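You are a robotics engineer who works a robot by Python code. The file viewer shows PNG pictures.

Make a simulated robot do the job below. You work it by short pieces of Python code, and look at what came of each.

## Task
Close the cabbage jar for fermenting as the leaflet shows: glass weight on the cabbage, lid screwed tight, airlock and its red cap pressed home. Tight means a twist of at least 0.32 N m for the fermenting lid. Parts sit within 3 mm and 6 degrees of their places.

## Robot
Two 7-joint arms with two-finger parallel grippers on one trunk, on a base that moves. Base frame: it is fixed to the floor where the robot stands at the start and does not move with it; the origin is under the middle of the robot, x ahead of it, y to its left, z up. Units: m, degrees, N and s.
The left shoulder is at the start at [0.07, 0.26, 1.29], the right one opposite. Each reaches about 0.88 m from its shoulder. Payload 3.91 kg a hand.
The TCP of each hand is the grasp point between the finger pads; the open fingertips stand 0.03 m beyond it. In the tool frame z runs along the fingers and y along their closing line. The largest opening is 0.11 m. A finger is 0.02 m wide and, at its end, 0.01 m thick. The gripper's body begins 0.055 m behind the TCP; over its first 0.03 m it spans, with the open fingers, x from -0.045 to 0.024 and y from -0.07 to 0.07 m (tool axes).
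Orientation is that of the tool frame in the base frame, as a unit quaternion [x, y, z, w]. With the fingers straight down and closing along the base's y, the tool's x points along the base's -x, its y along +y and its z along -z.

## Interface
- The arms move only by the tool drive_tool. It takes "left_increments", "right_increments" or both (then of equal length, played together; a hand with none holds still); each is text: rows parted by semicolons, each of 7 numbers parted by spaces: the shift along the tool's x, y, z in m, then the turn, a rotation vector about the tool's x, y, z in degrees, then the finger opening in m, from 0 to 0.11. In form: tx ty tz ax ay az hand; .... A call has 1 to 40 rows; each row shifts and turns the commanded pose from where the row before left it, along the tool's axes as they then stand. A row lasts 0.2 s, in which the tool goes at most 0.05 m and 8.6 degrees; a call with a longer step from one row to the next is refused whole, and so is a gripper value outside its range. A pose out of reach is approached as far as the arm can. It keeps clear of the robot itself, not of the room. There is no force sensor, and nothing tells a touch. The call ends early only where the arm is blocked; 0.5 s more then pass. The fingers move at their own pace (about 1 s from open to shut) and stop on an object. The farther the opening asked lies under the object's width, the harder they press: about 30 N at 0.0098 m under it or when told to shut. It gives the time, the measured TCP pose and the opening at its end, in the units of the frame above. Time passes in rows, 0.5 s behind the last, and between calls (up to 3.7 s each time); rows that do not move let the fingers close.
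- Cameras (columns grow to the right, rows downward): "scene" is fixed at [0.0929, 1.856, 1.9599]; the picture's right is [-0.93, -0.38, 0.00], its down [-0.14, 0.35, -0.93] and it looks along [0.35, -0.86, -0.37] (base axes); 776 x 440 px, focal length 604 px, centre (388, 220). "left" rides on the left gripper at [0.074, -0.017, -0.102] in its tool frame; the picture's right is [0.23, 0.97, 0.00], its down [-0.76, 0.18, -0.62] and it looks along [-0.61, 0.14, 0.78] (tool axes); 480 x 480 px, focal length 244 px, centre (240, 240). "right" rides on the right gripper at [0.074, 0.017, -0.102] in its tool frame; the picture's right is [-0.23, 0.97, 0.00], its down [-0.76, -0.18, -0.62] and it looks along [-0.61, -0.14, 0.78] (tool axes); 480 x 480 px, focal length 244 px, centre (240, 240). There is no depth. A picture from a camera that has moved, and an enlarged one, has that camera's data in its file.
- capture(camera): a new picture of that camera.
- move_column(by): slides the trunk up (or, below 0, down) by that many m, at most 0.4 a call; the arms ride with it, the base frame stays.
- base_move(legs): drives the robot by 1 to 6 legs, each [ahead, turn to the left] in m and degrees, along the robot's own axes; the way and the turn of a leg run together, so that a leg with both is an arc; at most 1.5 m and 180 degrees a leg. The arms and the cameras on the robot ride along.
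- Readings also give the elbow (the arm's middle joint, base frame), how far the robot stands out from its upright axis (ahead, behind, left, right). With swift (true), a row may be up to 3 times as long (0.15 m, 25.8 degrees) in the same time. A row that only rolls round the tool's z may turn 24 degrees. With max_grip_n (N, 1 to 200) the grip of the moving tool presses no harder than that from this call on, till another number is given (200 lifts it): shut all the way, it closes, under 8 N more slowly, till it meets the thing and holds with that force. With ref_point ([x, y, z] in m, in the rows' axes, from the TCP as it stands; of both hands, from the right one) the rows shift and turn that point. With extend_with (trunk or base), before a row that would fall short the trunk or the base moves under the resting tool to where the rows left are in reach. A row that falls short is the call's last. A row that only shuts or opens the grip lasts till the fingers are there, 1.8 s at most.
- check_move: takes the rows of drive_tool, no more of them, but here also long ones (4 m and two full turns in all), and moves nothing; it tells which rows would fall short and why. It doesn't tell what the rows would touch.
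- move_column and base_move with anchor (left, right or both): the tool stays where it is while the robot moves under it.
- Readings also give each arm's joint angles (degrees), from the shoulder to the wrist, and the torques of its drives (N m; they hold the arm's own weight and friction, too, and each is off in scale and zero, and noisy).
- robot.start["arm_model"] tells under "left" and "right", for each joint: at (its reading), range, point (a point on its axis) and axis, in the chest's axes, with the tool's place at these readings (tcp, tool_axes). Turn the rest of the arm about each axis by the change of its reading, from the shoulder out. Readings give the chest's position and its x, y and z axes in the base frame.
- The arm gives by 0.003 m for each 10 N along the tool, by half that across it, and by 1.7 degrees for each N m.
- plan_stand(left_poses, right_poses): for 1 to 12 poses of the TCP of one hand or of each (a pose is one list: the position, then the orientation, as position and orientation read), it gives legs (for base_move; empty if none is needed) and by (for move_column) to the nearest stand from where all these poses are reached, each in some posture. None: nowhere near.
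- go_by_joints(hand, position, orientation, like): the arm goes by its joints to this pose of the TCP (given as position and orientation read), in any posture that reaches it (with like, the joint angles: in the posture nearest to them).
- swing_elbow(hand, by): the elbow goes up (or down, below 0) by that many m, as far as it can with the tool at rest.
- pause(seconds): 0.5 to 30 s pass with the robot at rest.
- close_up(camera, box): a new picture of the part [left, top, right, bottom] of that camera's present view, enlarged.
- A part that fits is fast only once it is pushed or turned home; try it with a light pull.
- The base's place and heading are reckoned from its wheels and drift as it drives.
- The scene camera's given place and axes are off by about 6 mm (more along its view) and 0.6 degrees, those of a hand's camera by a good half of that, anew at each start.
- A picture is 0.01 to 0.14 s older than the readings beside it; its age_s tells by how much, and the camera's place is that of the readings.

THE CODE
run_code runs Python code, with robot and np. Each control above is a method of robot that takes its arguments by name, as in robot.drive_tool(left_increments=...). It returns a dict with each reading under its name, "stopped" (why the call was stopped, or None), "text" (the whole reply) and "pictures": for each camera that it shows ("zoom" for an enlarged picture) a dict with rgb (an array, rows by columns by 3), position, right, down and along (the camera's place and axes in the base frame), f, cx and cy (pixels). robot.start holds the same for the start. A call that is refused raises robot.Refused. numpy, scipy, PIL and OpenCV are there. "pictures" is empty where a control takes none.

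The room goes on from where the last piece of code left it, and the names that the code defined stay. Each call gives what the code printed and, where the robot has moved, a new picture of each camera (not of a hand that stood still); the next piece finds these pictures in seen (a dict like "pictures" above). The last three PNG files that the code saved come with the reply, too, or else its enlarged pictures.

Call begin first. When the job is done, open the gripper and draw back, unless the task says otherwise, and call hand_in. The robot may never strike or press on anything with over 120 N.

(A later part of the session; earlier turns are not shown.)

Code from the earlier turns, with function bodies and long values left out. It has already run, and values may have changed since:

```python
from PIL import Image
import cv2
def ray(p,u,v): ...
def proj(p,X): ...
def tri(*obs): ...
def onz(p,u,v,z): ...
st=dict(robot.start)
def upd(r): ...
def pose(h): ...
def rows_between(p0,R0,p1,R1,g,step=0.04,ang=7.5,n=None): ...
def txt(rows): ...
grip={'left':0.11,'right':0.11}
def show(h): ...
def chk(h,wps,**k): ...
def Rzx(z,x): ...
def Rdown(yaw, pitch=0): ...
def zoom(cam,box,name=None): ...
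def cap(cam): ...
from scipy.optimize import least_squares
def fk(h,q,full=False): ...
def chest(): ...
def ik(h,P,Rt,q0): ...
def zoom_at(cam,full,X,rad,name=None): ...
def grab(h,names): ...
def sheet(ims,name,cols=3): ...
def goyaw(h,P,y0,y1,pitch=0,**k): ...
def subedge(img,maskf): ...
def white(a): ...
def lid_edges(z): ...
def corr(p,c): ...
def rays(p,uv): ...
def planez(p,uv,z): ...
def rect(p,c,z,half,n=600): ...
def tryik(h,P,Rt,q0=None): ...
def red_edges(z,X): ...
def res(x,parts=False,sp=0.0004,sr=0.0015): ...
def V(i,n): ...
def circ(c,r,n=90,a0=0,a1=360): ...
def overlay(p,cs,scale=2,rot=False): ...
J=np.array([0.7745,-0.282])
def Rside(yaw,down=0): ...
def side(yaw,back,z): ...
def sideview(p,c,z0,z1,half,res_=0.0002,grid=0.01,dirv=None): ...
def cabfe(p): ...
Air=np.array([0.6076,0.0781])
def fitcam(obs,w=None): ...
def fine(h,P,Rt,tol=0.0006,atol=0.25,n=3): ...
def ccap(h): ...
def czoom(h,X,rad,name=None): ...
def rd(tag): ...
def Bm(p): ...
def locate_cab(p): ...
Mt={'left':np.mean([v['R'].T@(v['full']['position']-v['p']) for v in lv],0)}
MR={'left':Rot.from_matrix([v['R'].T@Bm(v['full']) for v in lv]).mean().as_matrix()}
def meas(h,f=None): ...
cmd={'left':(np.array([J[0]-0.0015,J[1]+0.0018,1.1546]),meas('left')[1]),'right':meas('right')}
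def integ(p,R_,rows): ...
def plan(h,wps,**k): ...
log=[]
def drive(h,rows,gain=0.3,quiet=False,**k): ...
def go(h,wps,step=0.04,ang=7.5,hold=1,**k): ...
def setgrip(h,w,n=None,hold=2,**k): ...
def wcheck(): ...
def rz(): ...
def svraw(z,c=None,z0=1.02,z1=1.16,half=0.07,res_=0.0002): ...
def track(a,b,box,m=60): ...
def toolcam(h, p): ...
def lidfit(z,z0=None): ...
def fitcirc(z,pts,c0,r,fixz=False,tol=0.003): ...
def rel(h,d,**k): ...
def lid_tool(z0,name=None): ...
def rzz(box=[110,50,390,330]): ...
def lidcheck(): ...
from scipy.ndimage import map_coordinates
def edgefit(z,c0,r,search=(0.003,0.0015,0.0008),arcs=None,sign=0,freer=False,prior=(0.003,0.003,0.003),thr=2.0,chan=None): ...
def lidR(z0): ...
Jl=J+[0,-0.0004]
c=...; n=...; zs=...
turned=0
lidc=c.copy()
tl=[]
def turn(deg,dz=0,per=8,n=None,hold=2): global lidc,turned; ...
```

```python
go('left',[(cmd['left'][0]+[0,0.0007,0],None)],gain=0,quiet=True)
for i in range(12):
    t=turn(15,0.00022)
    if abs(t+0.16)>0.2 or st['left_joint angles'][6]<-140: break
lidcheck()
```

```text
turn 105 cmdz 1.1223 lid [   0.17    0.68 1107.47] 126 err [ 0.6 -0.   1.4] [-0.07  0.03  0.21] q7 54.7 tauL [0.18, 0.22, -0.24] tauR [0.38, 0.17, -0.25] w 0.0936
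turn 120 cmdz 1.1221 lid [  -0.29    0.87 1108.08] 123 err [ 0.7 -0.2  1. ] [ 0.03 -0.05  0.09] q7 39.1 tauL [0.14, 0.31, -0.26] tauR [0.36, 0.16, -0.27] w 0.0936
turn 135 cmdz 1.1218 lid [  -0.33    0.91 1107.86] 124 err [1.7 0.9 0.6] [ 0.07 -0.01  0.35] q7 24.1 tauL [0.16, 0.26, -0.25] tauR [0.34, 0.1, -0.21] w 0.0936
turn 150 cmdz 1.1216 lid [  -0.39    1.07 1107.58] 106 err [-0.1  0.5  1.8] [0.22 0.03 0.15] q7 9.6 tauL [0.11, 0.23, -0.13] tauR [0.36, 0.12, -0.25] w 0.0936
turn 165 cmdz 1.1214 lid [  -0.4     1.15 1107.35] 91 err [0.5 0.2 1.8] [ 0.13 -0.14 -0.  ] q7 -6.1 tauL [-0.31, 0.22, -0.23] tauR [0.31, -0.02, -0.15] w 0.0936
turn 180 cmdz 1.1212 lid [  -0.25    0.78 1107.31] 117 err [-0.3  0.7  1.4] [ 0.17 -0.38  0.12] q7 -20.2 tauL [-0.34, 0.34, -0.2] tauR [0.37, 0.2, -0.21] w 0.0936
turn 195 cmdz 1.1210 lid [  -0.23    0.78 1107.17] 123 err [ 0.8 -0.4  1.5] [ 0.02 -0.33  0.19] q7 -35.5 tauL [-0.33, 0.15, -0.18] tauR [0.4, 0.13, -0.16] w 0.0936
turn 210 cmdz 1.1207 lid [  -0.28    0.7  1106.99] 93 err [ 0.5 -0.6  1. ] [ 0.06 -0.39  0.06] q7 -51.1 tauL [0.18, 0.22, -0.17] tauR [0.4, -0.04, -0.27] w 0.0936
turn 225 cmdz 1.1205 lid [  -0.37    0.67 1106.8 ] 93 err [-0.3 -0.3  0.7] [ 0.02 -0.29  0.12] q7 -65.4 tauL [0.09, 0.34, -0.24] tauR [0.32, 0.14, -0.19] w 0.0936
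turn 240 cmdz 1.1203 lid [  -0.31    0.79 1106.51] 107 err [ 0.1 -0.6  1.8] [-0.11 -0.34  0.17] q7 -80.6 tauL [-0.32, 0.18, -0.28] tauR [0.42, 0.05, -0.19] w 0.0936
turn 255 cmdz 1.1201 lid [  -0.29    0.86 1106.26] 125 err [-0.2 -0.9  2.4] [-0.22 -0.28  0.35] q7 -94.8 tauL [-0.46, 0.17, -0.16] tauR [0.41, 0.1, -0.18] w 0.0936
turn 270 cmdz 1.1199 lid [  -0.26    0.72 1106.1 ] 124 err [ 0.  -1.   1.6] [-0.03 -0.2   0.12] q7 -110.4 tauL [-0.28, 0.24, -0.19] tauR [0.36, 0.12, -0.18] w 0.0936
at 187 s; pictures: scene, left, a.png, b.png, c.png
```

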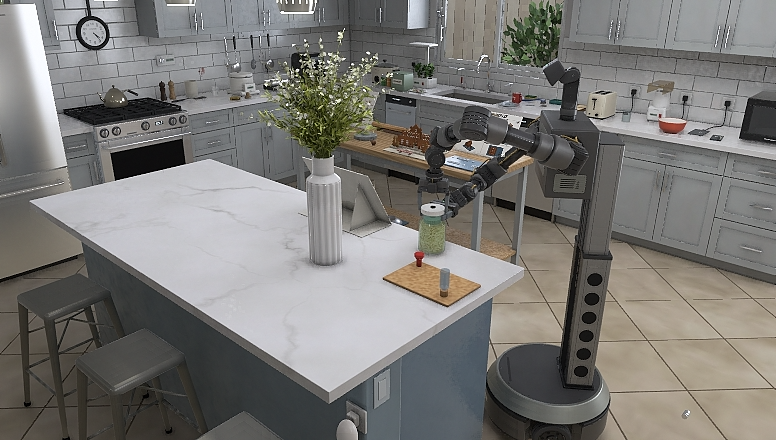

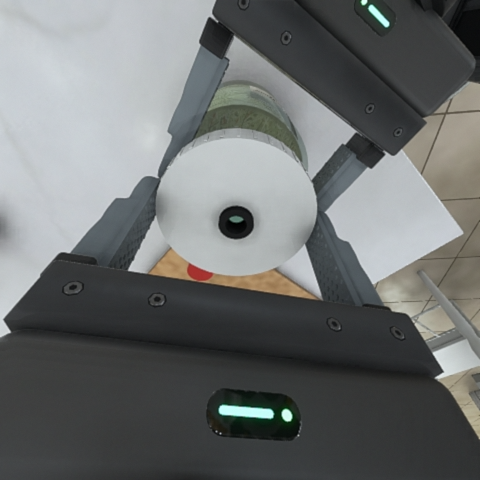

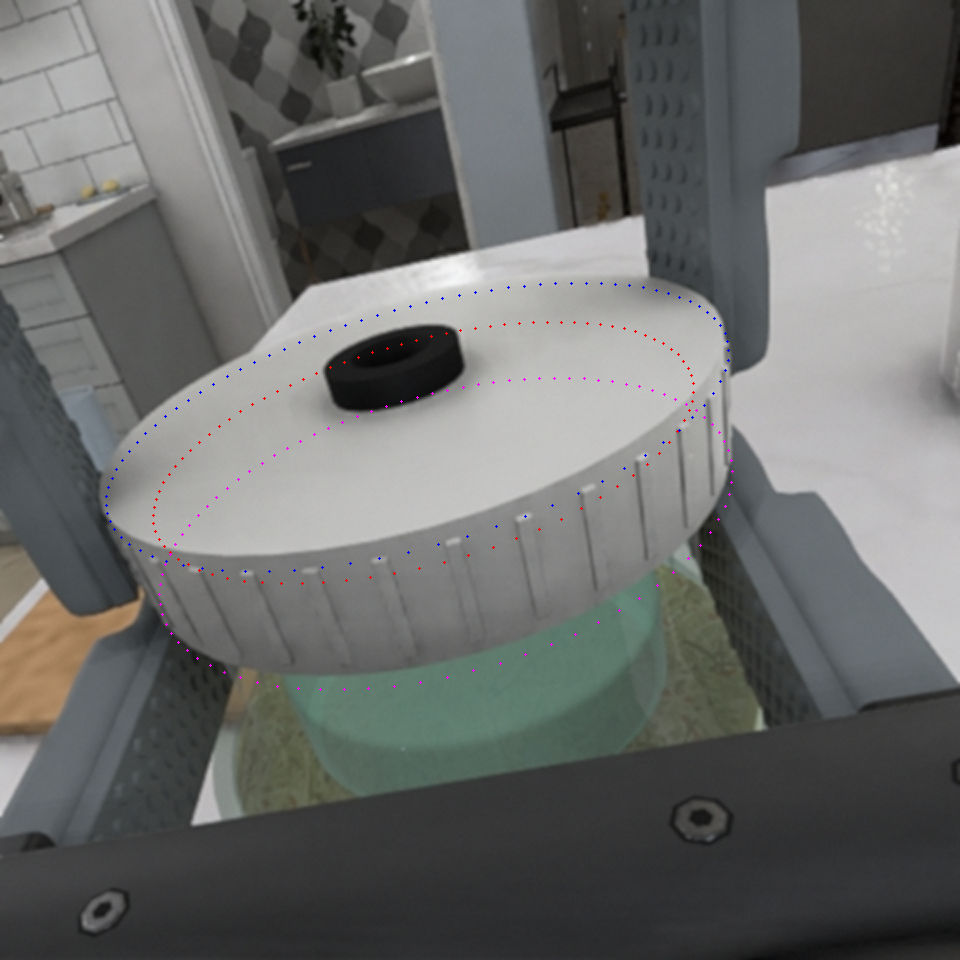

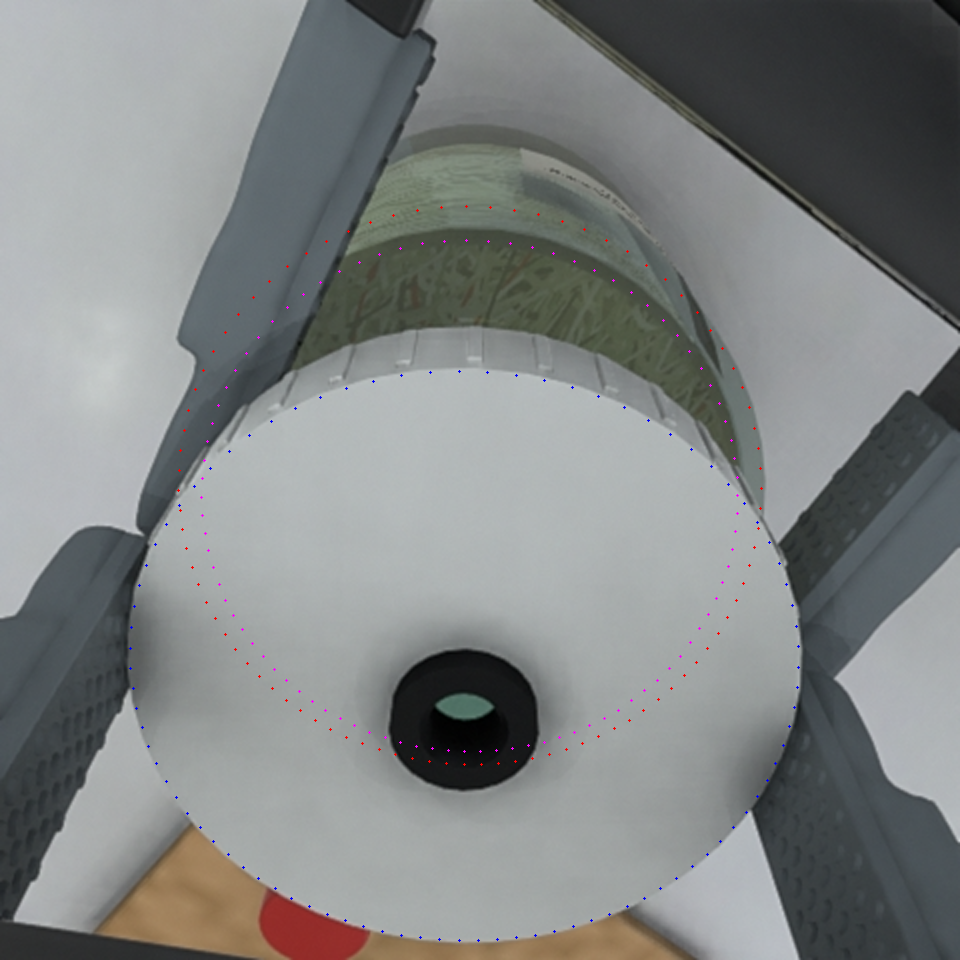

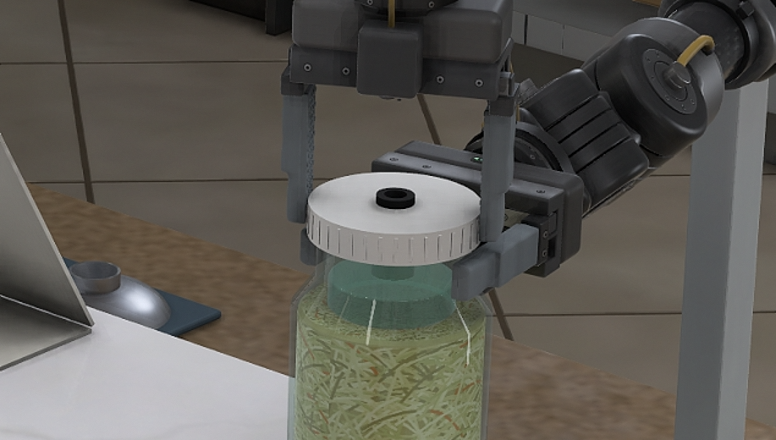

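```python
for i in range(6):
    t=turn(8,0.00011)
    if abs(t+0.2)>0.18 or st['left_joint angles'][6]<-152: break
```

```text
turn 278 cmdz 1.1198 lid [  -0.27    0.67 1106.03] 118 err [-0.3 -0.8  1.2] [ 0.06 -0.15  0.27] q7 -117.9 tauL [0.18, 0.32, -0.24] tauR [0.33, 0.1, -0.2] w 0.0936
turn 286 cmdz 1.1196 lid [  -0.27    0.71 1105.87] 114 err [-0.3 -1.3  1.4] [-0.15 -0.16  0.07] q7 -126.9 tauL [-0.17, -0.35, -0.18] tauR [0.41, 0.17, -0.26] w 0.0936
turn 294 cmdz 1.1195 lid [  -0.32    0.83 1105.7 ] 114 err [-0.5 -1.   1.3] [-0.08 -0.13  0.15] q7 -134.4 tauL [-0.11, 0.44, -0.25] tauR [0.39, 0.17, -0.2] w 0.0936
turn 302 cmdz 1.1194 lid [  -0.32    0.87 1105.57] 113 err [-0.3 -0.6  1.1] [-0.11 -0.1  -0.08] q7 -142.3 tauL [-0.51, -0.26, -0.21] tauR [0.38, 0.25, -0.21] w 0.0936
turn 310 cmdz 1.1193 lid [  -0.32    0.96 1105.44] 104 err [ 0.1 -0.5  1.3] [-0.18 -0.11 -0.07] q7 -149.9 tauL [-0.39, -0.41, -0.17] tauR [0.4, 0.22, -0.23] w 0.0936
turn 318 cmdz 1.1192 lid [  -0.4     1.15 1105.19] 96 err [ 0.3 -0.4  2.1] [-0.15 -0.04 -0.03] q7 -157.5 tauL [-0.33, -0.46, -0.18] tauR [0.41, 0.33, -0.22] w 0.0936
at 191 s; pictures: scene, left, 439_zoom.png, 442_zoom.png, 445_zoom.png
```

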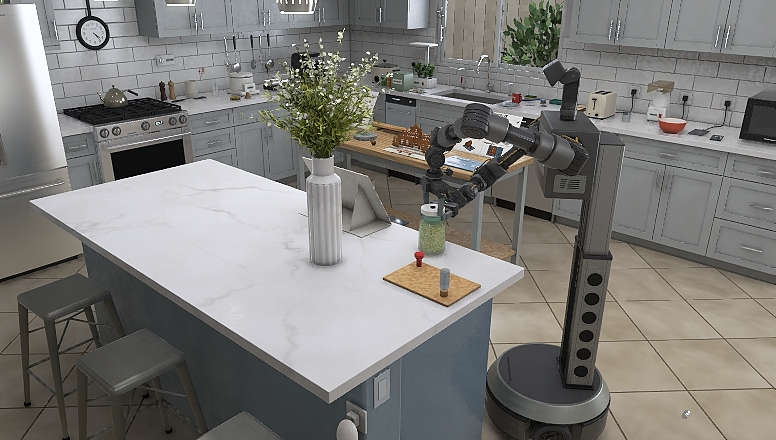

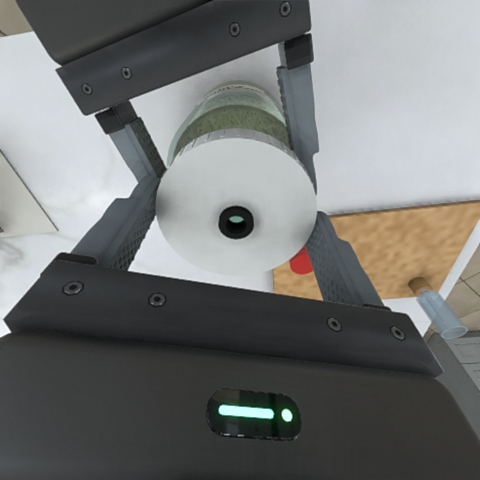

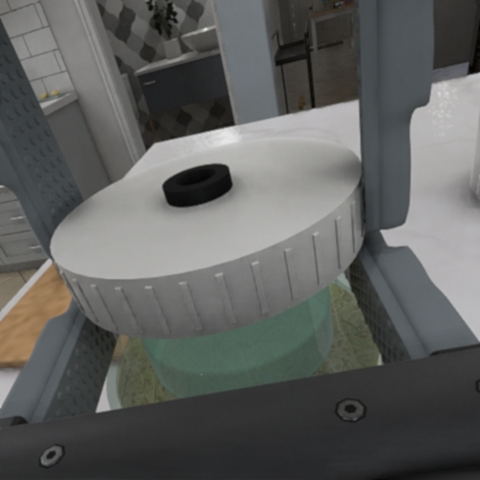

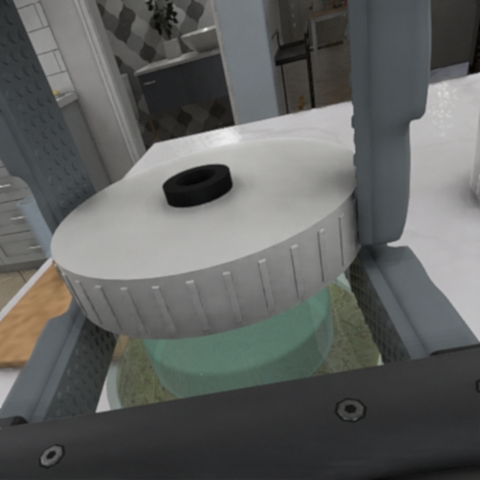

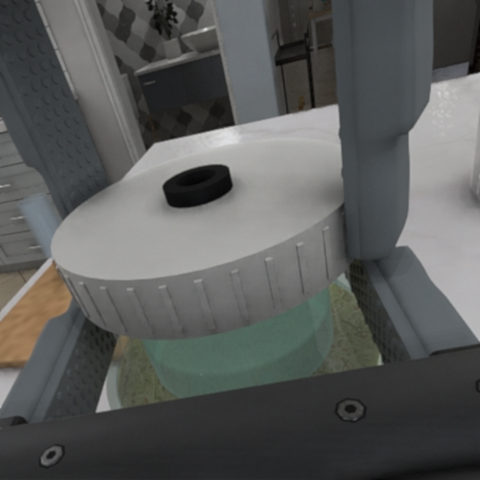

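```python
go('left',[(cmd['left'][0]+[0,0,0.0012],None)],gain=0)
setgrip('left',0.108)
go('left',[([*J,1.145],None)],step=0.008)
drive('left',[[0,0,0,0,0,-20,0.108]]*13+[[0]*6+[0.108]])
x=cmd['left'][1][:,0];yw=np.degrees(np.arctan2(-x[1],-x[0]));print('yaw',yw)
go('left',[([*J,1.128],Rdown(yw))],step=0.005,hold=2)
def lid_tool2(z0,name=None):
    z=toolcam('left',zoom('left',[125,95,345,315]));c,_,n=edgefit(z,[0,0,z0],0.0468,thr=1.0)
    if name: Image.fromarray(overlay(z,[circ(c,0.0468)])).save(name)
    print('lid in tool mm',(c*1000).round(2),n);return c
c=lid_tool2(0.0235,'a.png');print(lidR(1.105))
```

```text
left t 191.6 cmd [ 0.7745 -0.2817  1.1204] err mm [ 0.3 -0.4  0.9] deg [-0.15 -0.03 -0.05] w 0.0936 
   q [115.7, 15.4, -129.6, 95.6, -55.5, 21.8, -157.5] tau [24.22, 1.38, 6.1, -5.56, -0.42, -0.48, -0.24]
left t 192.8 cmd [ 0.7745 -0.2817  1.1204] err mm [-0.   0.4 -0.2] deg [-0.13 -0.09 -0.04] w 0.1074 
   q [115.7, 15.4, -129.6, 95.5, -55.5, 21.8, -157.6] tau [23.24, -0.34, 7.08, -5.14, -0.01, 0.07, -0.17]
left t 194.1 cmd [ 0.7745 -0.282   1.145 ] err mm [-1.2 -0.1  0.8] deg [-0.2  -0.03 -0.06] w 0.1074 
   q [118.4, 15.6, -128.7, 95.8, -57.0, 24.3, -157.7] tau [23.04, -0.22, 6.94, -5.58, -0.09, 0.2, -0.15]
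left t 197.4 cmd [ 0.7741 -0.282   1.1452] err mm [-0.2  0.4 -1.1] deg [ 0.14 -0.15  0.23] w 0.1074 
   q [111.0, 19.2, -114.8, 93.5, -71.1, 18.7, 97.7] tau [23.4, 0.23, 8.08, -4.24, -0.09, -0.01, -0.13]
yaw -49.90389365278917
left t 198.7 cmd [ 0.7745 -0.282   1.128 ] err mm [ 0.3  1.6 -0.5] deg [ 0.01  0.05 -0.02] w 0.1074 
   q [109.2, 19.2, -115.2, 93.2, -70.3, 17.1, 97.4] tau [23.57, -0.16, 7.95, -4.05, 0.03, -0.08, -0.13]
lid in tool mm [ 0.32 -1.12 22.6 ] 146
(array([ 0.7742, -0.2812,  1.1055]), 135)
at 199 s; pictures: scene, left, a.png
```

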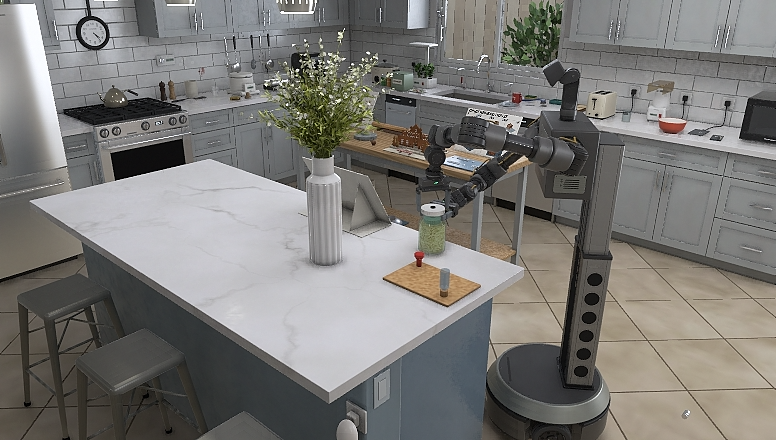

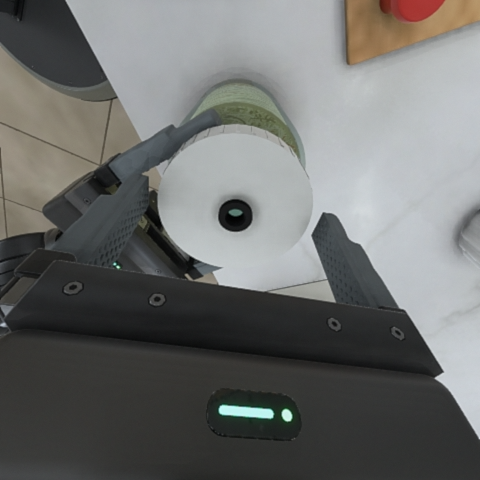

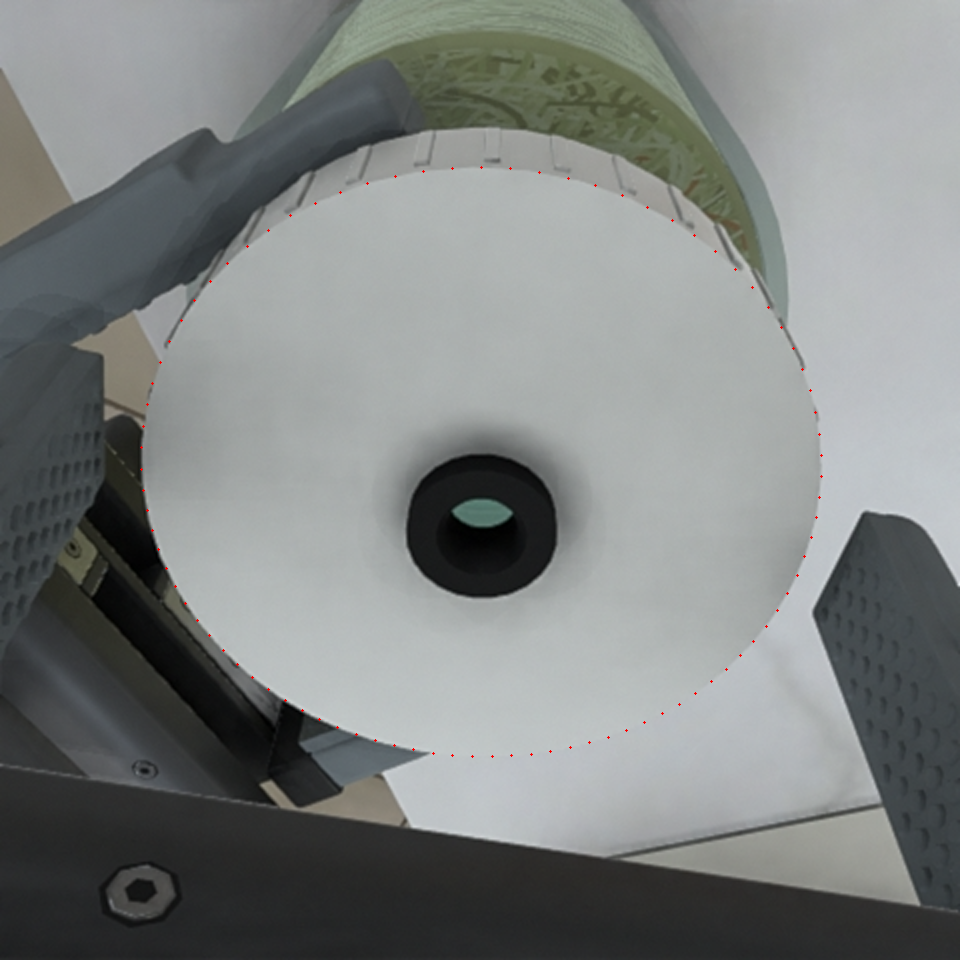

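```python
rel('left',[0.0002,-0.0004,0.0066],step=0.003,gain=0);c=lid_tool2(0.016)
setgrip('left',0.0,10);c=lid_tool2(0.016)
for i in range(20):
    t=turn(7,0.0001)
    if abs(t+0.19)>0.15 or st['left_joint angles'][6]<-152 or lidc[2]<1.1025: break
lidcheck()
```

```text
left t 199.6 cmd [ 0.7741 -0.2816  1.1212] err mm [-0.3 -0.2  0.1] deg [ 0.02 -0.05  0.  ] w 0.1074 
   q [108.5, 19.2, -115.3, 93.4, -70.0, 16.3, 97.7] tau [23.64, -0.14, 7.7, -3.86, 0.07, -0.08, -0.05]
lid in tool mm [ 0.48 -0.38 16.41] 131
left t 201.4 cmd [ 0.7741 -0.2816  1.1212] err mm [-0.2 -0.2  0.2] deg [ 0.06 -0.03 -0.  ] w 0.0933 
   q [108.5, 19.1, -115.3, 93.3, -70.1, 16.3, 97.6] tau [23.42, -0.13, 8.55, -3.27, 0.07, 0.27, -0.07]
lid in tool mm [ 0.41 -0.49 16.42] 136
turn 325 cmdz 1.1211 lid [  -0.33    0.75 1105.32] 107 err [-0.1 -0.2  0.6] [ 0.21 -0.23  0.16] q7 91.4 tauL [0.08, 0.26, -0.19] tauR [0.28, 0.03, -0.2] w 0.0932
turn 332 cmdz 1.1210 lid [  -0.3     0.94 1105.2 ] 115 err [-0.2 -0.2 -0.1] [ 0.04 -0.18  0.19] q7 84.6 tauL [0.1, 0.46, -0.22] tauR [0.35, 0.01, -0.21] w 0.0932
turn 339 cmdz 1.1209 lid [  -0.29    0.78 1105.15] 128 err [ 0.1 -0.2  0.8] [ 0.07 -0.17 -0.08] q7 77.6 tauL [0.01, 0.28, -0.11] tauR [0.38, 0.03, -0.21] w 0.0932
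turn 346 cmdz 1.1208 lid [  -0.29    0.72 1105.08] 123 err [-0.3 -0.1  0.6] [ 0.06 -0.28  0.11] q7 70.9 tauL [0.05, 0.31, -0.18] tauR [0.36, 0.01, -0.19] w 0.0932
turn 353 cmdz 1.1207 lid [  -0.3     0.66 1104.99] 120 err [-0.2 -0.3  0.1] [ 0.09 -0.21  0.14] q7 64.6 tauL [-0.06, 0.36, -0.11] tauR [0.32, 0.07, -0.21] w 0.0932
turn 360 cmdz 1.1206 lid [  -0.32    0.66 1104.86] 114 err [0.1 0.1 1.2] [-0.01 -0.21  0.27] q7 57.9 tauL [0.05, 0.26, -0.11] tauR [0.33, 0.04, -0.19] w 0.0932
turn 367 cmdz 1.1205 lid [  -0.36    0.7  1104.75] 110 err [0.6 0.  0.2] [-0.01 -0.18 -0.07] q7 50.9 tauL [0.1, 0.37, -0.1] tauR [0.36, 0.05, -0.23] w 0.0932
turn 374 cmdz 1.1204 lid [  -0.38    0.8  1104.59] 107 err [0.3 0.  0.8] [ 0.01 -0.19  0.07] q7 44.3 tauL [0.17, 0.32, -0.09] tauR [0.36, 0.02, -0.21] w 0.0932
turn 381 cmdz 1.1203 lid [  -0.42    0.86 1104.47] 108 err [1.3 0.1 0.2] [-0.06 -0.24  0.16] q7 37.6 tauL [0.1, 0.33, -0.06] tauR [0.37, -0.01, -0.21] w 0.0932
turn 388 cmdz 1.1202 lid [  -0.52    1.2  1104.21] 104 err [0.7 0.  0.3] [ 0.01 -0.21  0.26] q7 31.4 tauL [0.04, 0.19, -0.1] tauR [0.31, -0.01, -0.17] w 0.0932
turn 395 cmdz 1.1201 lid [  -0.45    1.09 1104.16] 93 err [ 0.3 -0.1 -0.2] [-0.04 -0.27 -0.06] q7 24.3 tauL [0.08, 0.24, -0.05] tauR [0.33, 0.03, -0.13] w 0.0932
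turn 402 cmdz 1.1200 lid [  -0.42    0.98 1104.13] 91 err [ 1.2  0.  -0.1] [-0.   -0.31  0.1 ] q7 17.8 tauL [0.1, 0.29, -0.06] tauR [0.33, 0.04, -0.16] w 0.0932
turn 409 cmdz 1.1199 lid [  -0.5     1.15 1103.93] 90 err [ 0.1 -0.   0.1] [ 0.04 -0.35  0.25] q7 10.5 tauL [0.24, 0.45, -0.17] tauR [0.31, 0.2, -0.2] w 0.0932
turn 416 cmdz 1.1198 lid [  -0.46    1.09 1103.86] 91 err [ 0.1 -0.2  0.8] [-0.18  0.06 -0.02] q7 3.2 tauL [0.13, 0.37, -0.13] tauR [0.31, 0.07, -0.22] w 0.0932
turn 423 cmdz 1.1197 lid [  -0.58    1.42 1103.63] 90 err [0.9 0.  0.4] [-0.24  0.    0.23] q7 -3.3 tauL [-0.56, 0.24, -0.07] tauR [0.36, 0.07, -0.19] w 0.0935
turn 430 cmdz 1.1196 lid [  -0.3     0.79 1103.82] 91 err [ 0.5 -0.3  1.3] [-0.08  0.03  0.54] q7 -10.1 tauL [0.14, 0.27, -0.45] tauR [0.38, 0.11, -0.24] w 0.0935
at 213 s; pictures: scene, left, a.png, b.png, c.png
```

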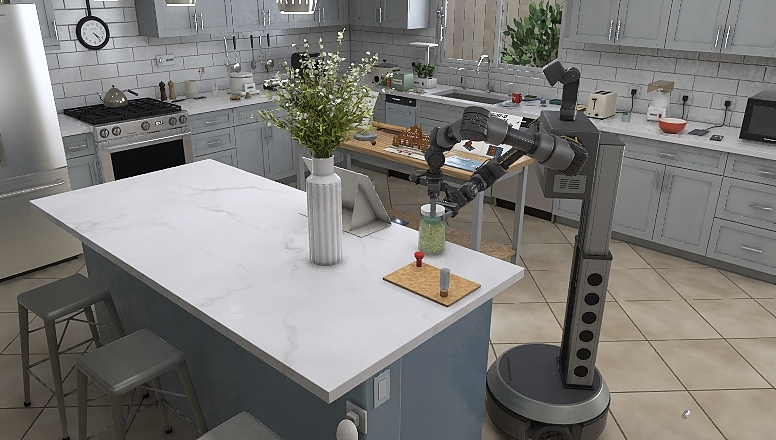

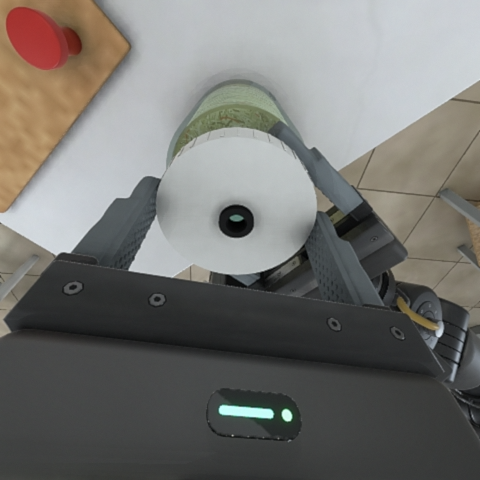

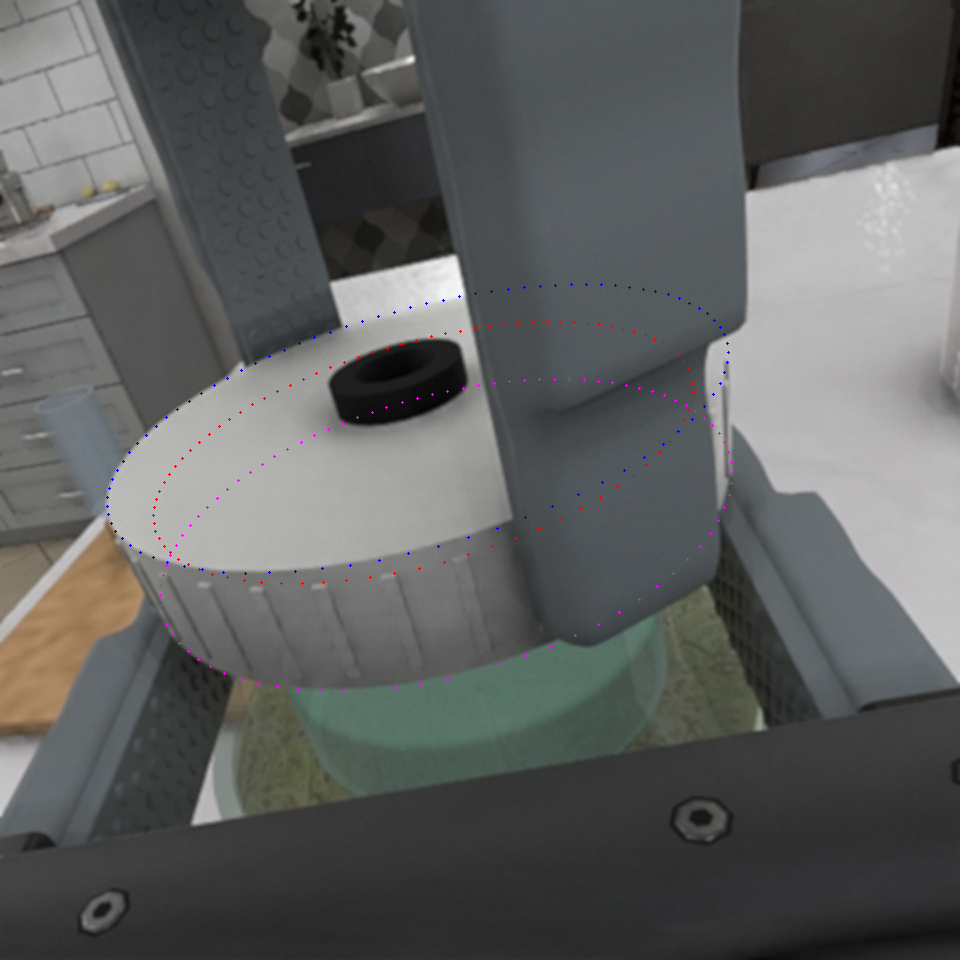

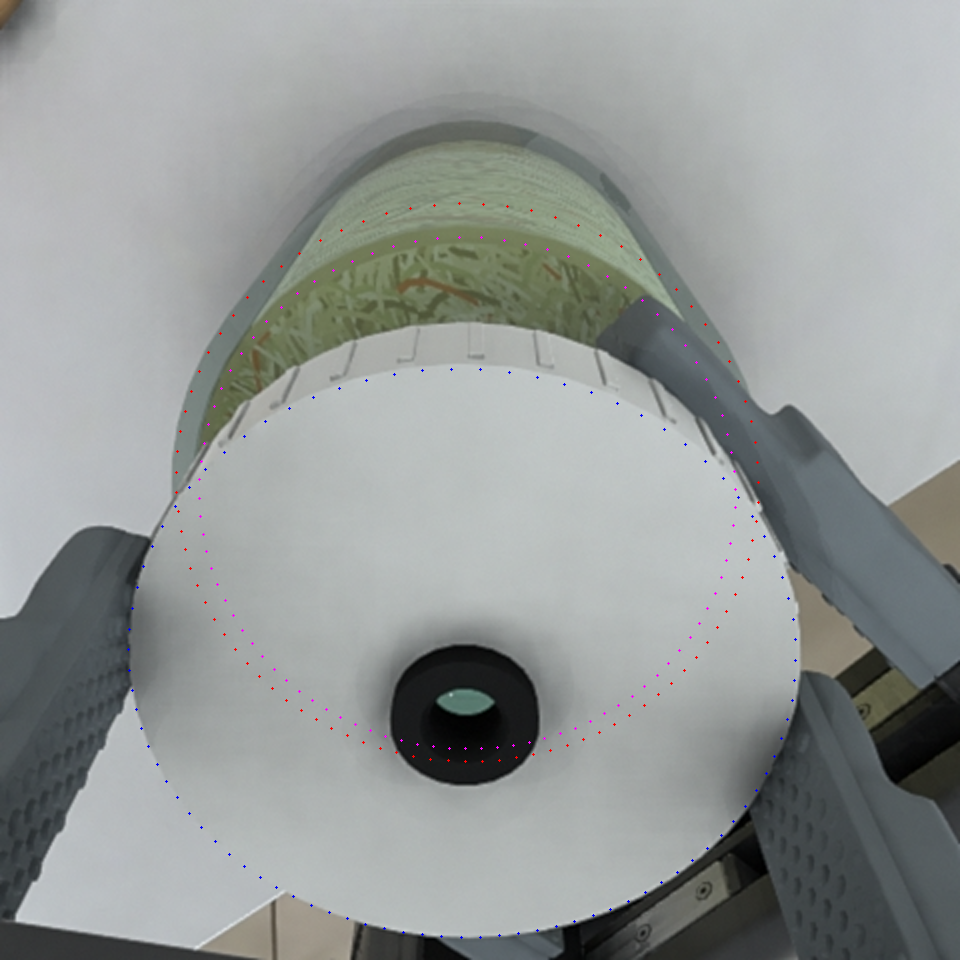

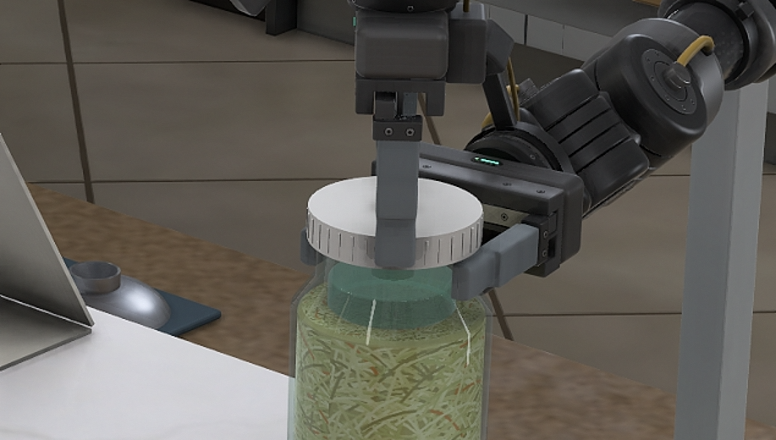

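```python
def avgtau(h,n=5):
    T=[]
    for i in range(n):
        upd(robot.pause(seconds=0.5));T.append(st[h+'_joint torques'])
    return np.mean(T,0),np.std(T,0)
print(avgtau('left',3))
zl0=zoom('left',[190,110,290,210])
for i in range(6):
    t=turn(0.8,0.0,hold=3)
    if t<-0.72: break
print(avgtau('left',4))
zl1=zoom('left',[190,110,290,210]);sheet([zl0,zl1],'a.png',2)
zoom('right',[255,160,375,280],'b.png')
```

```text
(array([21.75  , -0.4333,  6.8833, -3.7567,  0.09  ,  0.39  , -0.34  ]), array([0.1982, 0.4083, 0.1901, 0.0704, 0.0082, 0.0082, 0.0356]))
turn 430.8 cmdz 1.1196 lid [  -0.32    0.76 1103.83] 90 err [0.  0.7 0.7] [-0.16  0.    0.42] q7 -10.9 tauL [0.17, 0.41, -0.42] tauR [0.31, 0.06, -0.2] w 0.0935
turn 431.6 cmdz 1.1196 lid [  -0.35    0.86 1103.77] 92 err [ 0.5 -0.2  0.4] [-0.06 -0.12  0.65] q7 -11.4 tauL [0.17, 0.34, -0.35] tauR [0.33, 0.03, -0.21] w 0.0935
turn 432.40000000000003 cmdz 1.1196 lid [  -0.32    0.84 1103.76] 89 err [0.4 0.  1.1] [-0.11 -0.    0.52] q7 -12.4 tauL [0.18, 0.3, -0.46] tauR [0.38, -0.01, -0.2] w 0.0936
turn 433.20000000000005 cmdz 1.1196 lid [  -0.36    0.99 1103.7 ] 90 err [ 0.2 -0.5 -0.1] [-0.19 -0.06  0.51] q7 -13.1 tauL [0.17, 0.28, -0.43] tauR [0.38, -0.02, -0.23] w 0.0936
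turn 434.00000000000006 cmdz 1.1196 lid [   0.12    0.54 1102.82] 90 err [-0.  -0.   0.3] [-0.13 -0.04  0.79] q7 -13.7 tauL [-0.46, 0.21, -0.52] tauR [0.44, -0.05, -0.21] w 0.0936
turn 434.80000000000007 cmdz 1.1196 lid [   0.18    0.48 1102.85] 91 err [ 0.6 -0.2  0.9] [-0.22 -0.03  0.55] q7 -14.6 tauL [0.0, 0.34, -0.48] tauR [0.35, 0.05, -0.18] w 0.0936
(array([23.2525, -0.5225,  7.635 , -4.02  ,  0.0925,  0.32  , -0.45  ]), array([0.0507, 0.0782, 0.1552, 0.2962, 0.0311, 0.0224, 0.0332]))
at 222 s; pictures: scene, left, a.png, b.png
```

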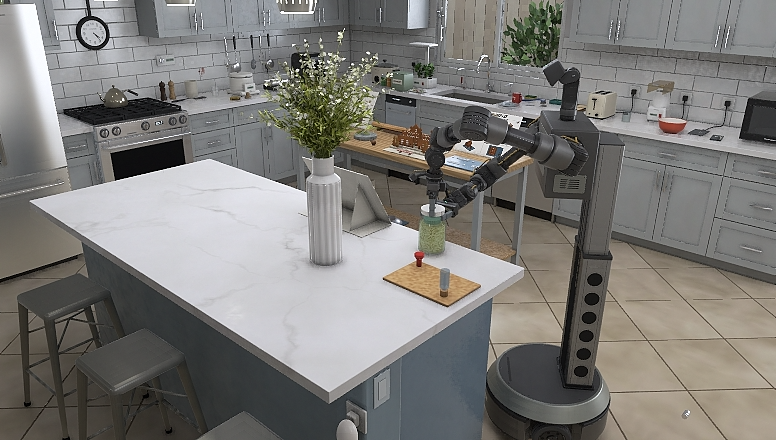

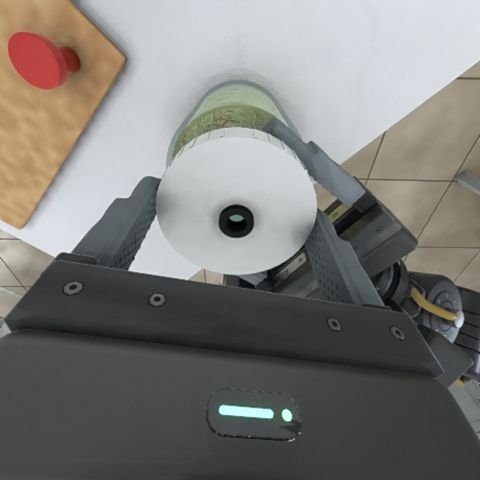

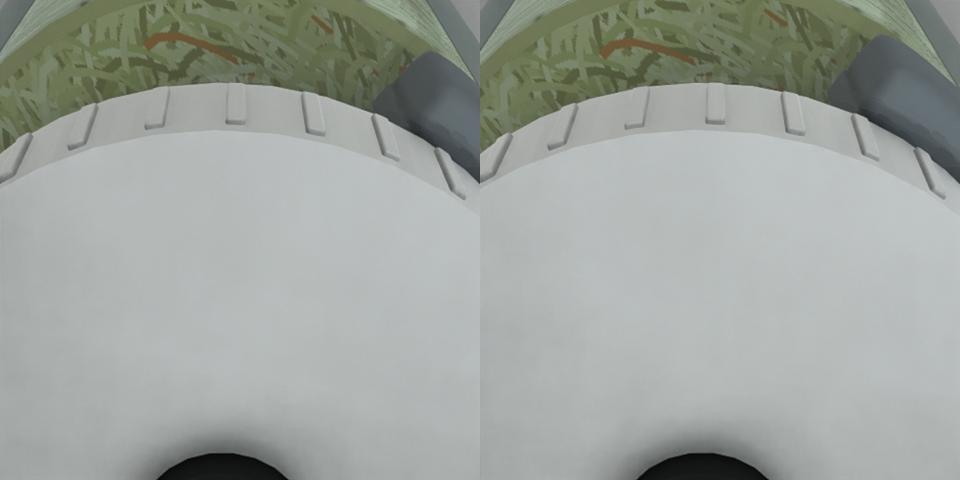

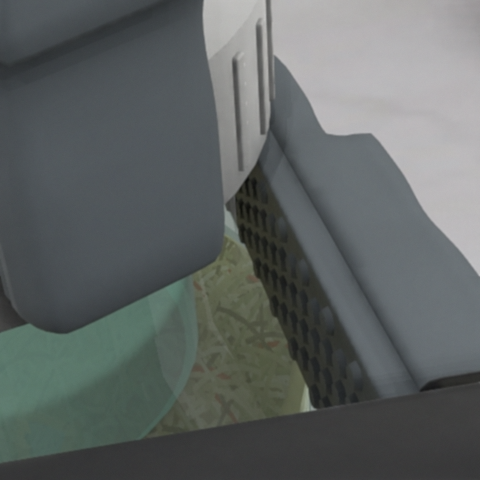

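```python
for i in range(10):
    t=turn(2,0.00002,hold=2)
    if t<-0.70: break
print(avgtau('left',4))
zl2=zoom('left',[190,110,290,210]);sheet([zl1,zl2],'a.png',2)
zoom('scene',[412,195,452,230],'b.png')
zoom('right',[130,170,250,290],'c.png')
```

```text
turn 436.80000000000007 cmdz 1.1196 lid [   0.14    0.44 1102.85] 93 err [0.3 0.1 1. ] [-0.15 -0.09  0.58] q7 -16.4 tauL [0.14, 0.34, -0.5] tauR [0.36, 0.0, -0.18] w 0.0936
turn 438.80000000000007 cmdz 1.1196 lid [   0.1     0.45 1102.82] 98 err [ 0.2 -0.2  0.9] [-0.21 -0.15  0.83] q7 -18.2 tauL [-0.41, 0.21, -0.57] tauR [0.49, -0.01, -0.17] w 0.0936
turn 440.80000000000007 cmdz 1.1196 lid [   0.15    0.35 1102.86] 103 err [0.2 0.  0.2] [-0.21 -0.29  0.86] q7 -20.5 tauL [-0.41, 0.15, -0.67] tauR [0.45, -0.11, -0.29] w 0.0936
turn 442.80000000000007 cmdz 1.1196 lid [  -1.31    0.91 1104.17] 107 err [-0.3 -0.2  0.1] [-0.15 -0.32  1.24] q7 -22.1 tauL [0.11, 0.24, -0.64] tauR [0.35, 0.0, -0.22] w 0.0936
turn 444.80000000000007 cmdz 1.1195 lid [  -1.35    0.85 1104.17] 112 err [-0.8 -0.   0.4] [-0.19 -0.41  1.02] q7 -24.1 tauL [-0.4, 0.12, -0.66] tauR [0.44, 0.04, -0.2] w 0.0936
turn 446.80000000000007 cmdz 1.1195 lid [  -1.34    0.85 1104.17] 108 err [-0.5 -0.   0.4] [ 0.09 -0.13  0.78] q7 -26.2 tauL [0.24, -0.2, -0.73] tauR [0.15, 0.13, -0.17] w 0.0937
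(array([24.36  , -0.195 ,  7.585 , -5.3675,  0.205 , -0.3675, -0.605 ]), array([0.1681, 0.139 , 0.2808, 0.0773, 0.0472, 0.0426, 0.015 ]))
at 228 s; pictures: scene, left, a.png, b.png, c.png
```

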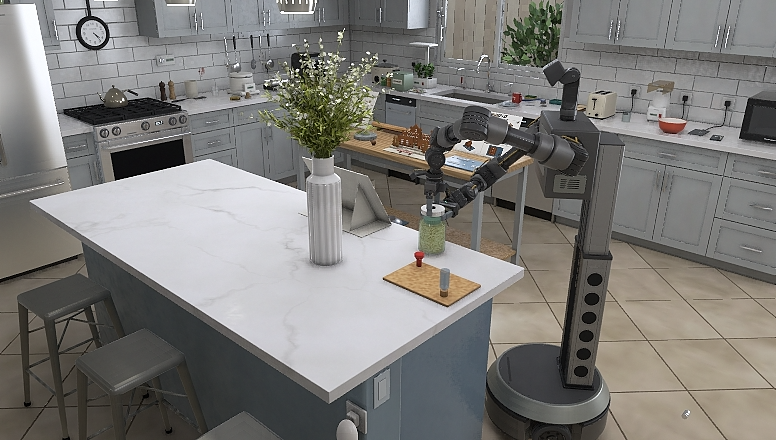

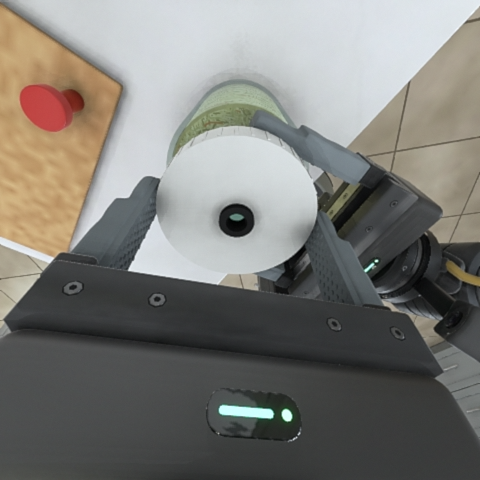

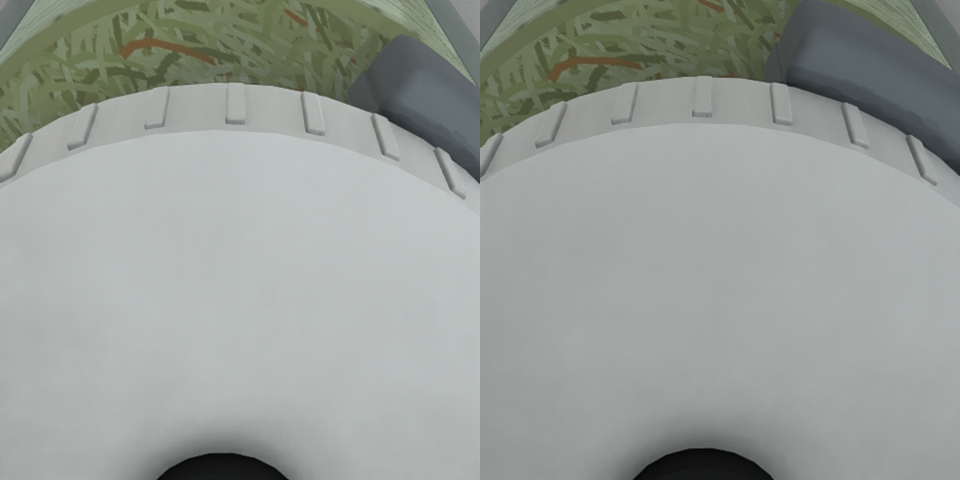

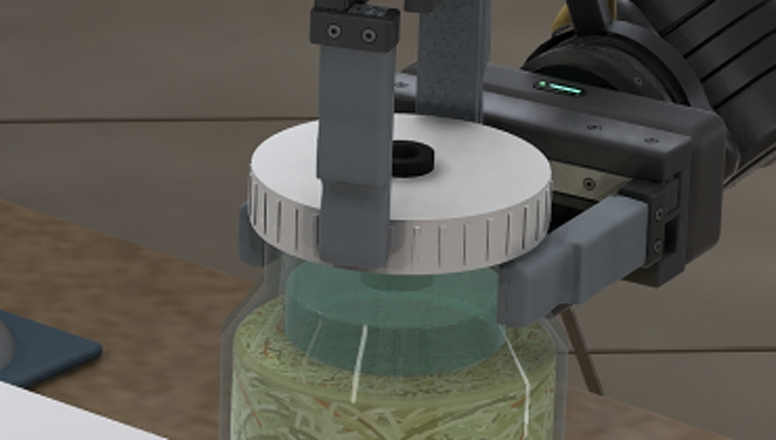

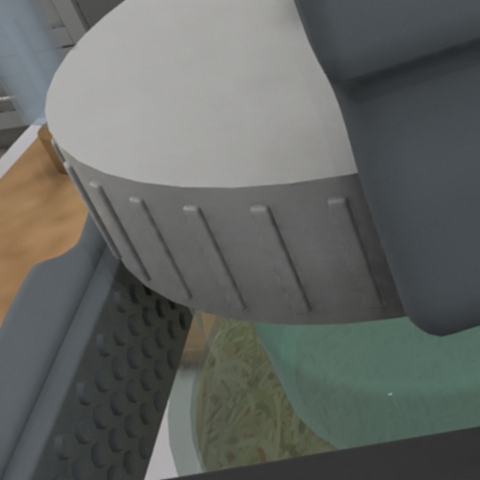

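```python
z=rzz();cw,_,n=edgefit(z,[*J,1.1035],0.0468,sign=-1)
f=cap('right');Rc=Bm(f)@MR['right'].T;pc=f['position']-Rc@Mt['right']
print('lid top centre in right tool frame mm',Rc.T@(cw-pc)*1000,'-> gap skirt to finger top',(Rc.T@(cw-pc))[0]*1000-18-10)
setgrip('left',0.108)
print('free wrist',avgtau('left',4)[0])
go('left',[([*J,1.16],None)],step=0.008)
x=cmd['left'][1][:,0];yw=np.degrees(np.arctan2(-x[1],-x[0]));print('yaw',yw)
go('left',[([*J,1.19],Rdown(-100))],ang=12,hold=2)
c=lid_tool2(0.087,'a.png')
Image.fromarray(overlay(rzz(),[circ(cw,0.0468)])).save('b.png')
```

```text
lid top centre in right tool frame mm [29.71    0.3865 19.3857] -> gap skirt to finger top 1.7100370301516818
left t 228.8 cmd [ 0.7741 -0.2816  1.1195] err mm [ 0.3 -0.3  1. ] deg [ 0.07 -0.09  0.23] w 0.1073 
   q [114.5, 15.9, -127.3, 95.2, -58.1, 20.6, -26.8] tau [23.73, 0.2, 7.04, -5.21, 0.0, -0.01, -0.16]
free wrist [23.4325  0.05    7.0775 -4.975  -0.015  -0.005  -0.14  ]
left t 232.5 cmd [ 0.7745 -0.282   1.16  ] err mm [ 0.5 -0.4  0.2] deg [ 0.12 -0.13  0.2 ] w 0.1073 
   q [118.5, 16.2, -125.7, 95.3, -60.8, 24.7, -27.3] tau [23.44, -0.37, 7.59, -5.33, -0.08, 0.12, -0.23]
yaw -178.6501748021556
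Traceback (most recent call last):
  File "code49", line 9, in <module>
    go('left',[([*J,1.19],Rdown(-100))],ang=12,hold=2)
    ~~^^^^^^^^^^^^^^^^^^^^^^^^^^^^^^^^^^^^^^^^^^^^^^^^
  File "code24", line 38, in go
    return drive(h,rows,**k)
  File "code24", line 27, in drive
    r=upd(robot.drive_tool(**{h+'_increments':txt(rows[i:i+40])},**k))
          ~~~~~~~~~~~~~~~~^^^^^^^^^^^^^^^^^^^^^^^^^^^^^^^^^^^^^^^^^^^
Refused: row 1 steps farther than a row can; nothing moved
at 233 s; pictures: scene, left, 573_zoom.png
```

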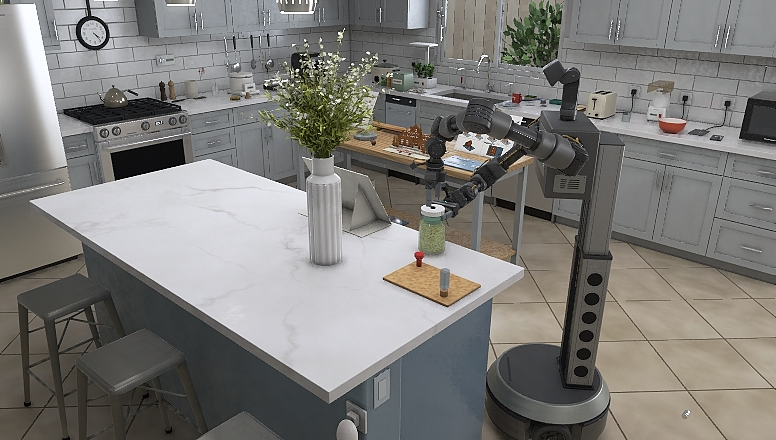

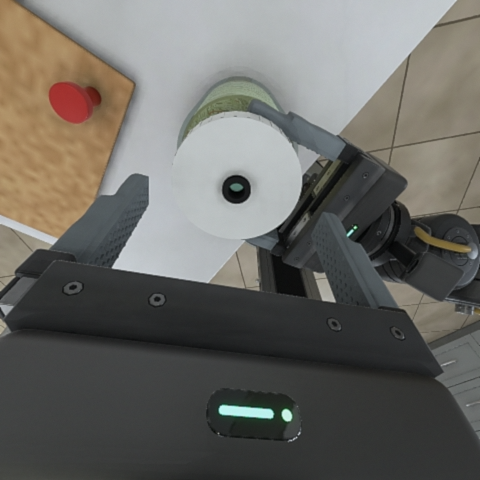

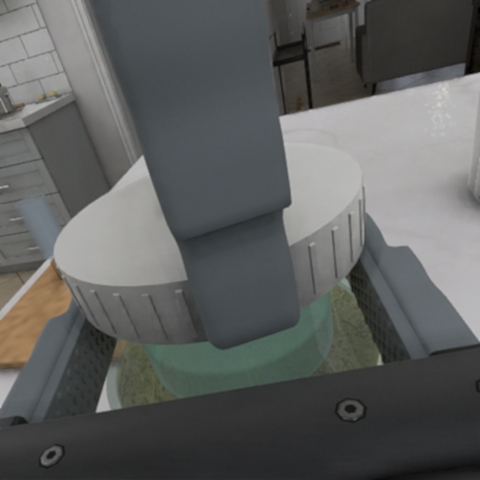

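```python
go('left',[([*J,1.2],None)],step=0.015)
drive('left',[[0,0,0,0,0,-166.65/9,0.108]]*9+[[0]*6+[0.108]])
go('left',[([*J,1.2],Rdown(-12))],hold=2)
c=lid_tool2(0.097);z=czoom('left',[*J,1.105],0.06);cw=edgefit(z,[*J,1.103],0.0468,thr=1.0);print('lid world',cw)
go('left',[([0.70,-0.10,1.19],Rdown(-12),0.06),([*Air,1.13],Rdown(-12))],step=0.03)
go('left',[([*Air,1.075],Rdown(-12))],step=0.012,hold=2)
z=toolcam('left',zoom('left',[170,110,310,250]));c=edgefit(z,[0,0,1.075-1.0266],0.0165,thr=1.0,freer=True);print(c)
Image.fromarray(overlay(z,[circ(c[0],c[1],40),circ(c[0]+[0,0,0.066],c[1],40)])).save('a.png')
```

```text
left t 233.7 cmd [ 0.7745 -0.282   1.2   ] err mm [-0.7 -0.   1.3] deg [ 0.06 -0.03  0.15] w 0.1073 
   q [122.5, 16.3, -124.4, 94.4, -63.4, 29.0, -28.7] tau [21.83, -0.2, 6.66, -6.01, -0.06, 0.06, -0.19]
left t 235.9 cmd [ 0.7743 -0.282   1.2004] err mm [0.  1.  0.1] deg [ 0.13 -0.04  0.4 ] w 0.1073 
   q [118.3, 18.2, -116.6, 93.0, -71.6, 25.7, 135.4] tau [23.44, 0.19, 7.26, -4.82, -0.01, -0.03, -0.12]
left t 236.6 cmd [ 0.7745 -0.282   1.2   ] err mm [ 1.   0.3 -0.4] deg [ 0.09 -0.09  0.18] w 0.1073 
   q [118.2, 18.2, -116.7, 92.8, -71.5, 25.7, 135.1] tau [22.9, -0.48, 7.57, -4.91, 0.0, 0.06, -0.14]
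lid in tool mm [ 0.9  -0.83 95.88] 166
lid world (array([ 0.7748, -0.2824,  1.1034]), 0.0468, 163)
left t 240.1 cmd [0.6076 0.0781 1.13  ] err mm [ 1.8  0.6 -2.2] deg [-0.33  0.01 -0.23] w 0.0621 
   q [122.4, 59.4, -136.6, 84.3, -73.7, 17.8, 83.0] tau [17.48, -8.89, 7.78, -3.67, -0.07, -0.13, -0.13]
left t 242.6 cmd [0.6076 0.0781 1.075 ] err mm [ 0.3 -1.1  0.2] deg [-0.22  0.03 -0.27] w 0.0648 
   q [113.1, 60.6, -132.3, 83.8, -69.4, 13.6, 83.5] tau [17.93, -5.7, 7.75, -3.75, -0.07, 0.02, -0.15]
(array([0.0005, 0.0005, 0.0492]), np.float64(0.015928836943943786), 92)
at 243 s; pictures: scene, left, a.png
```

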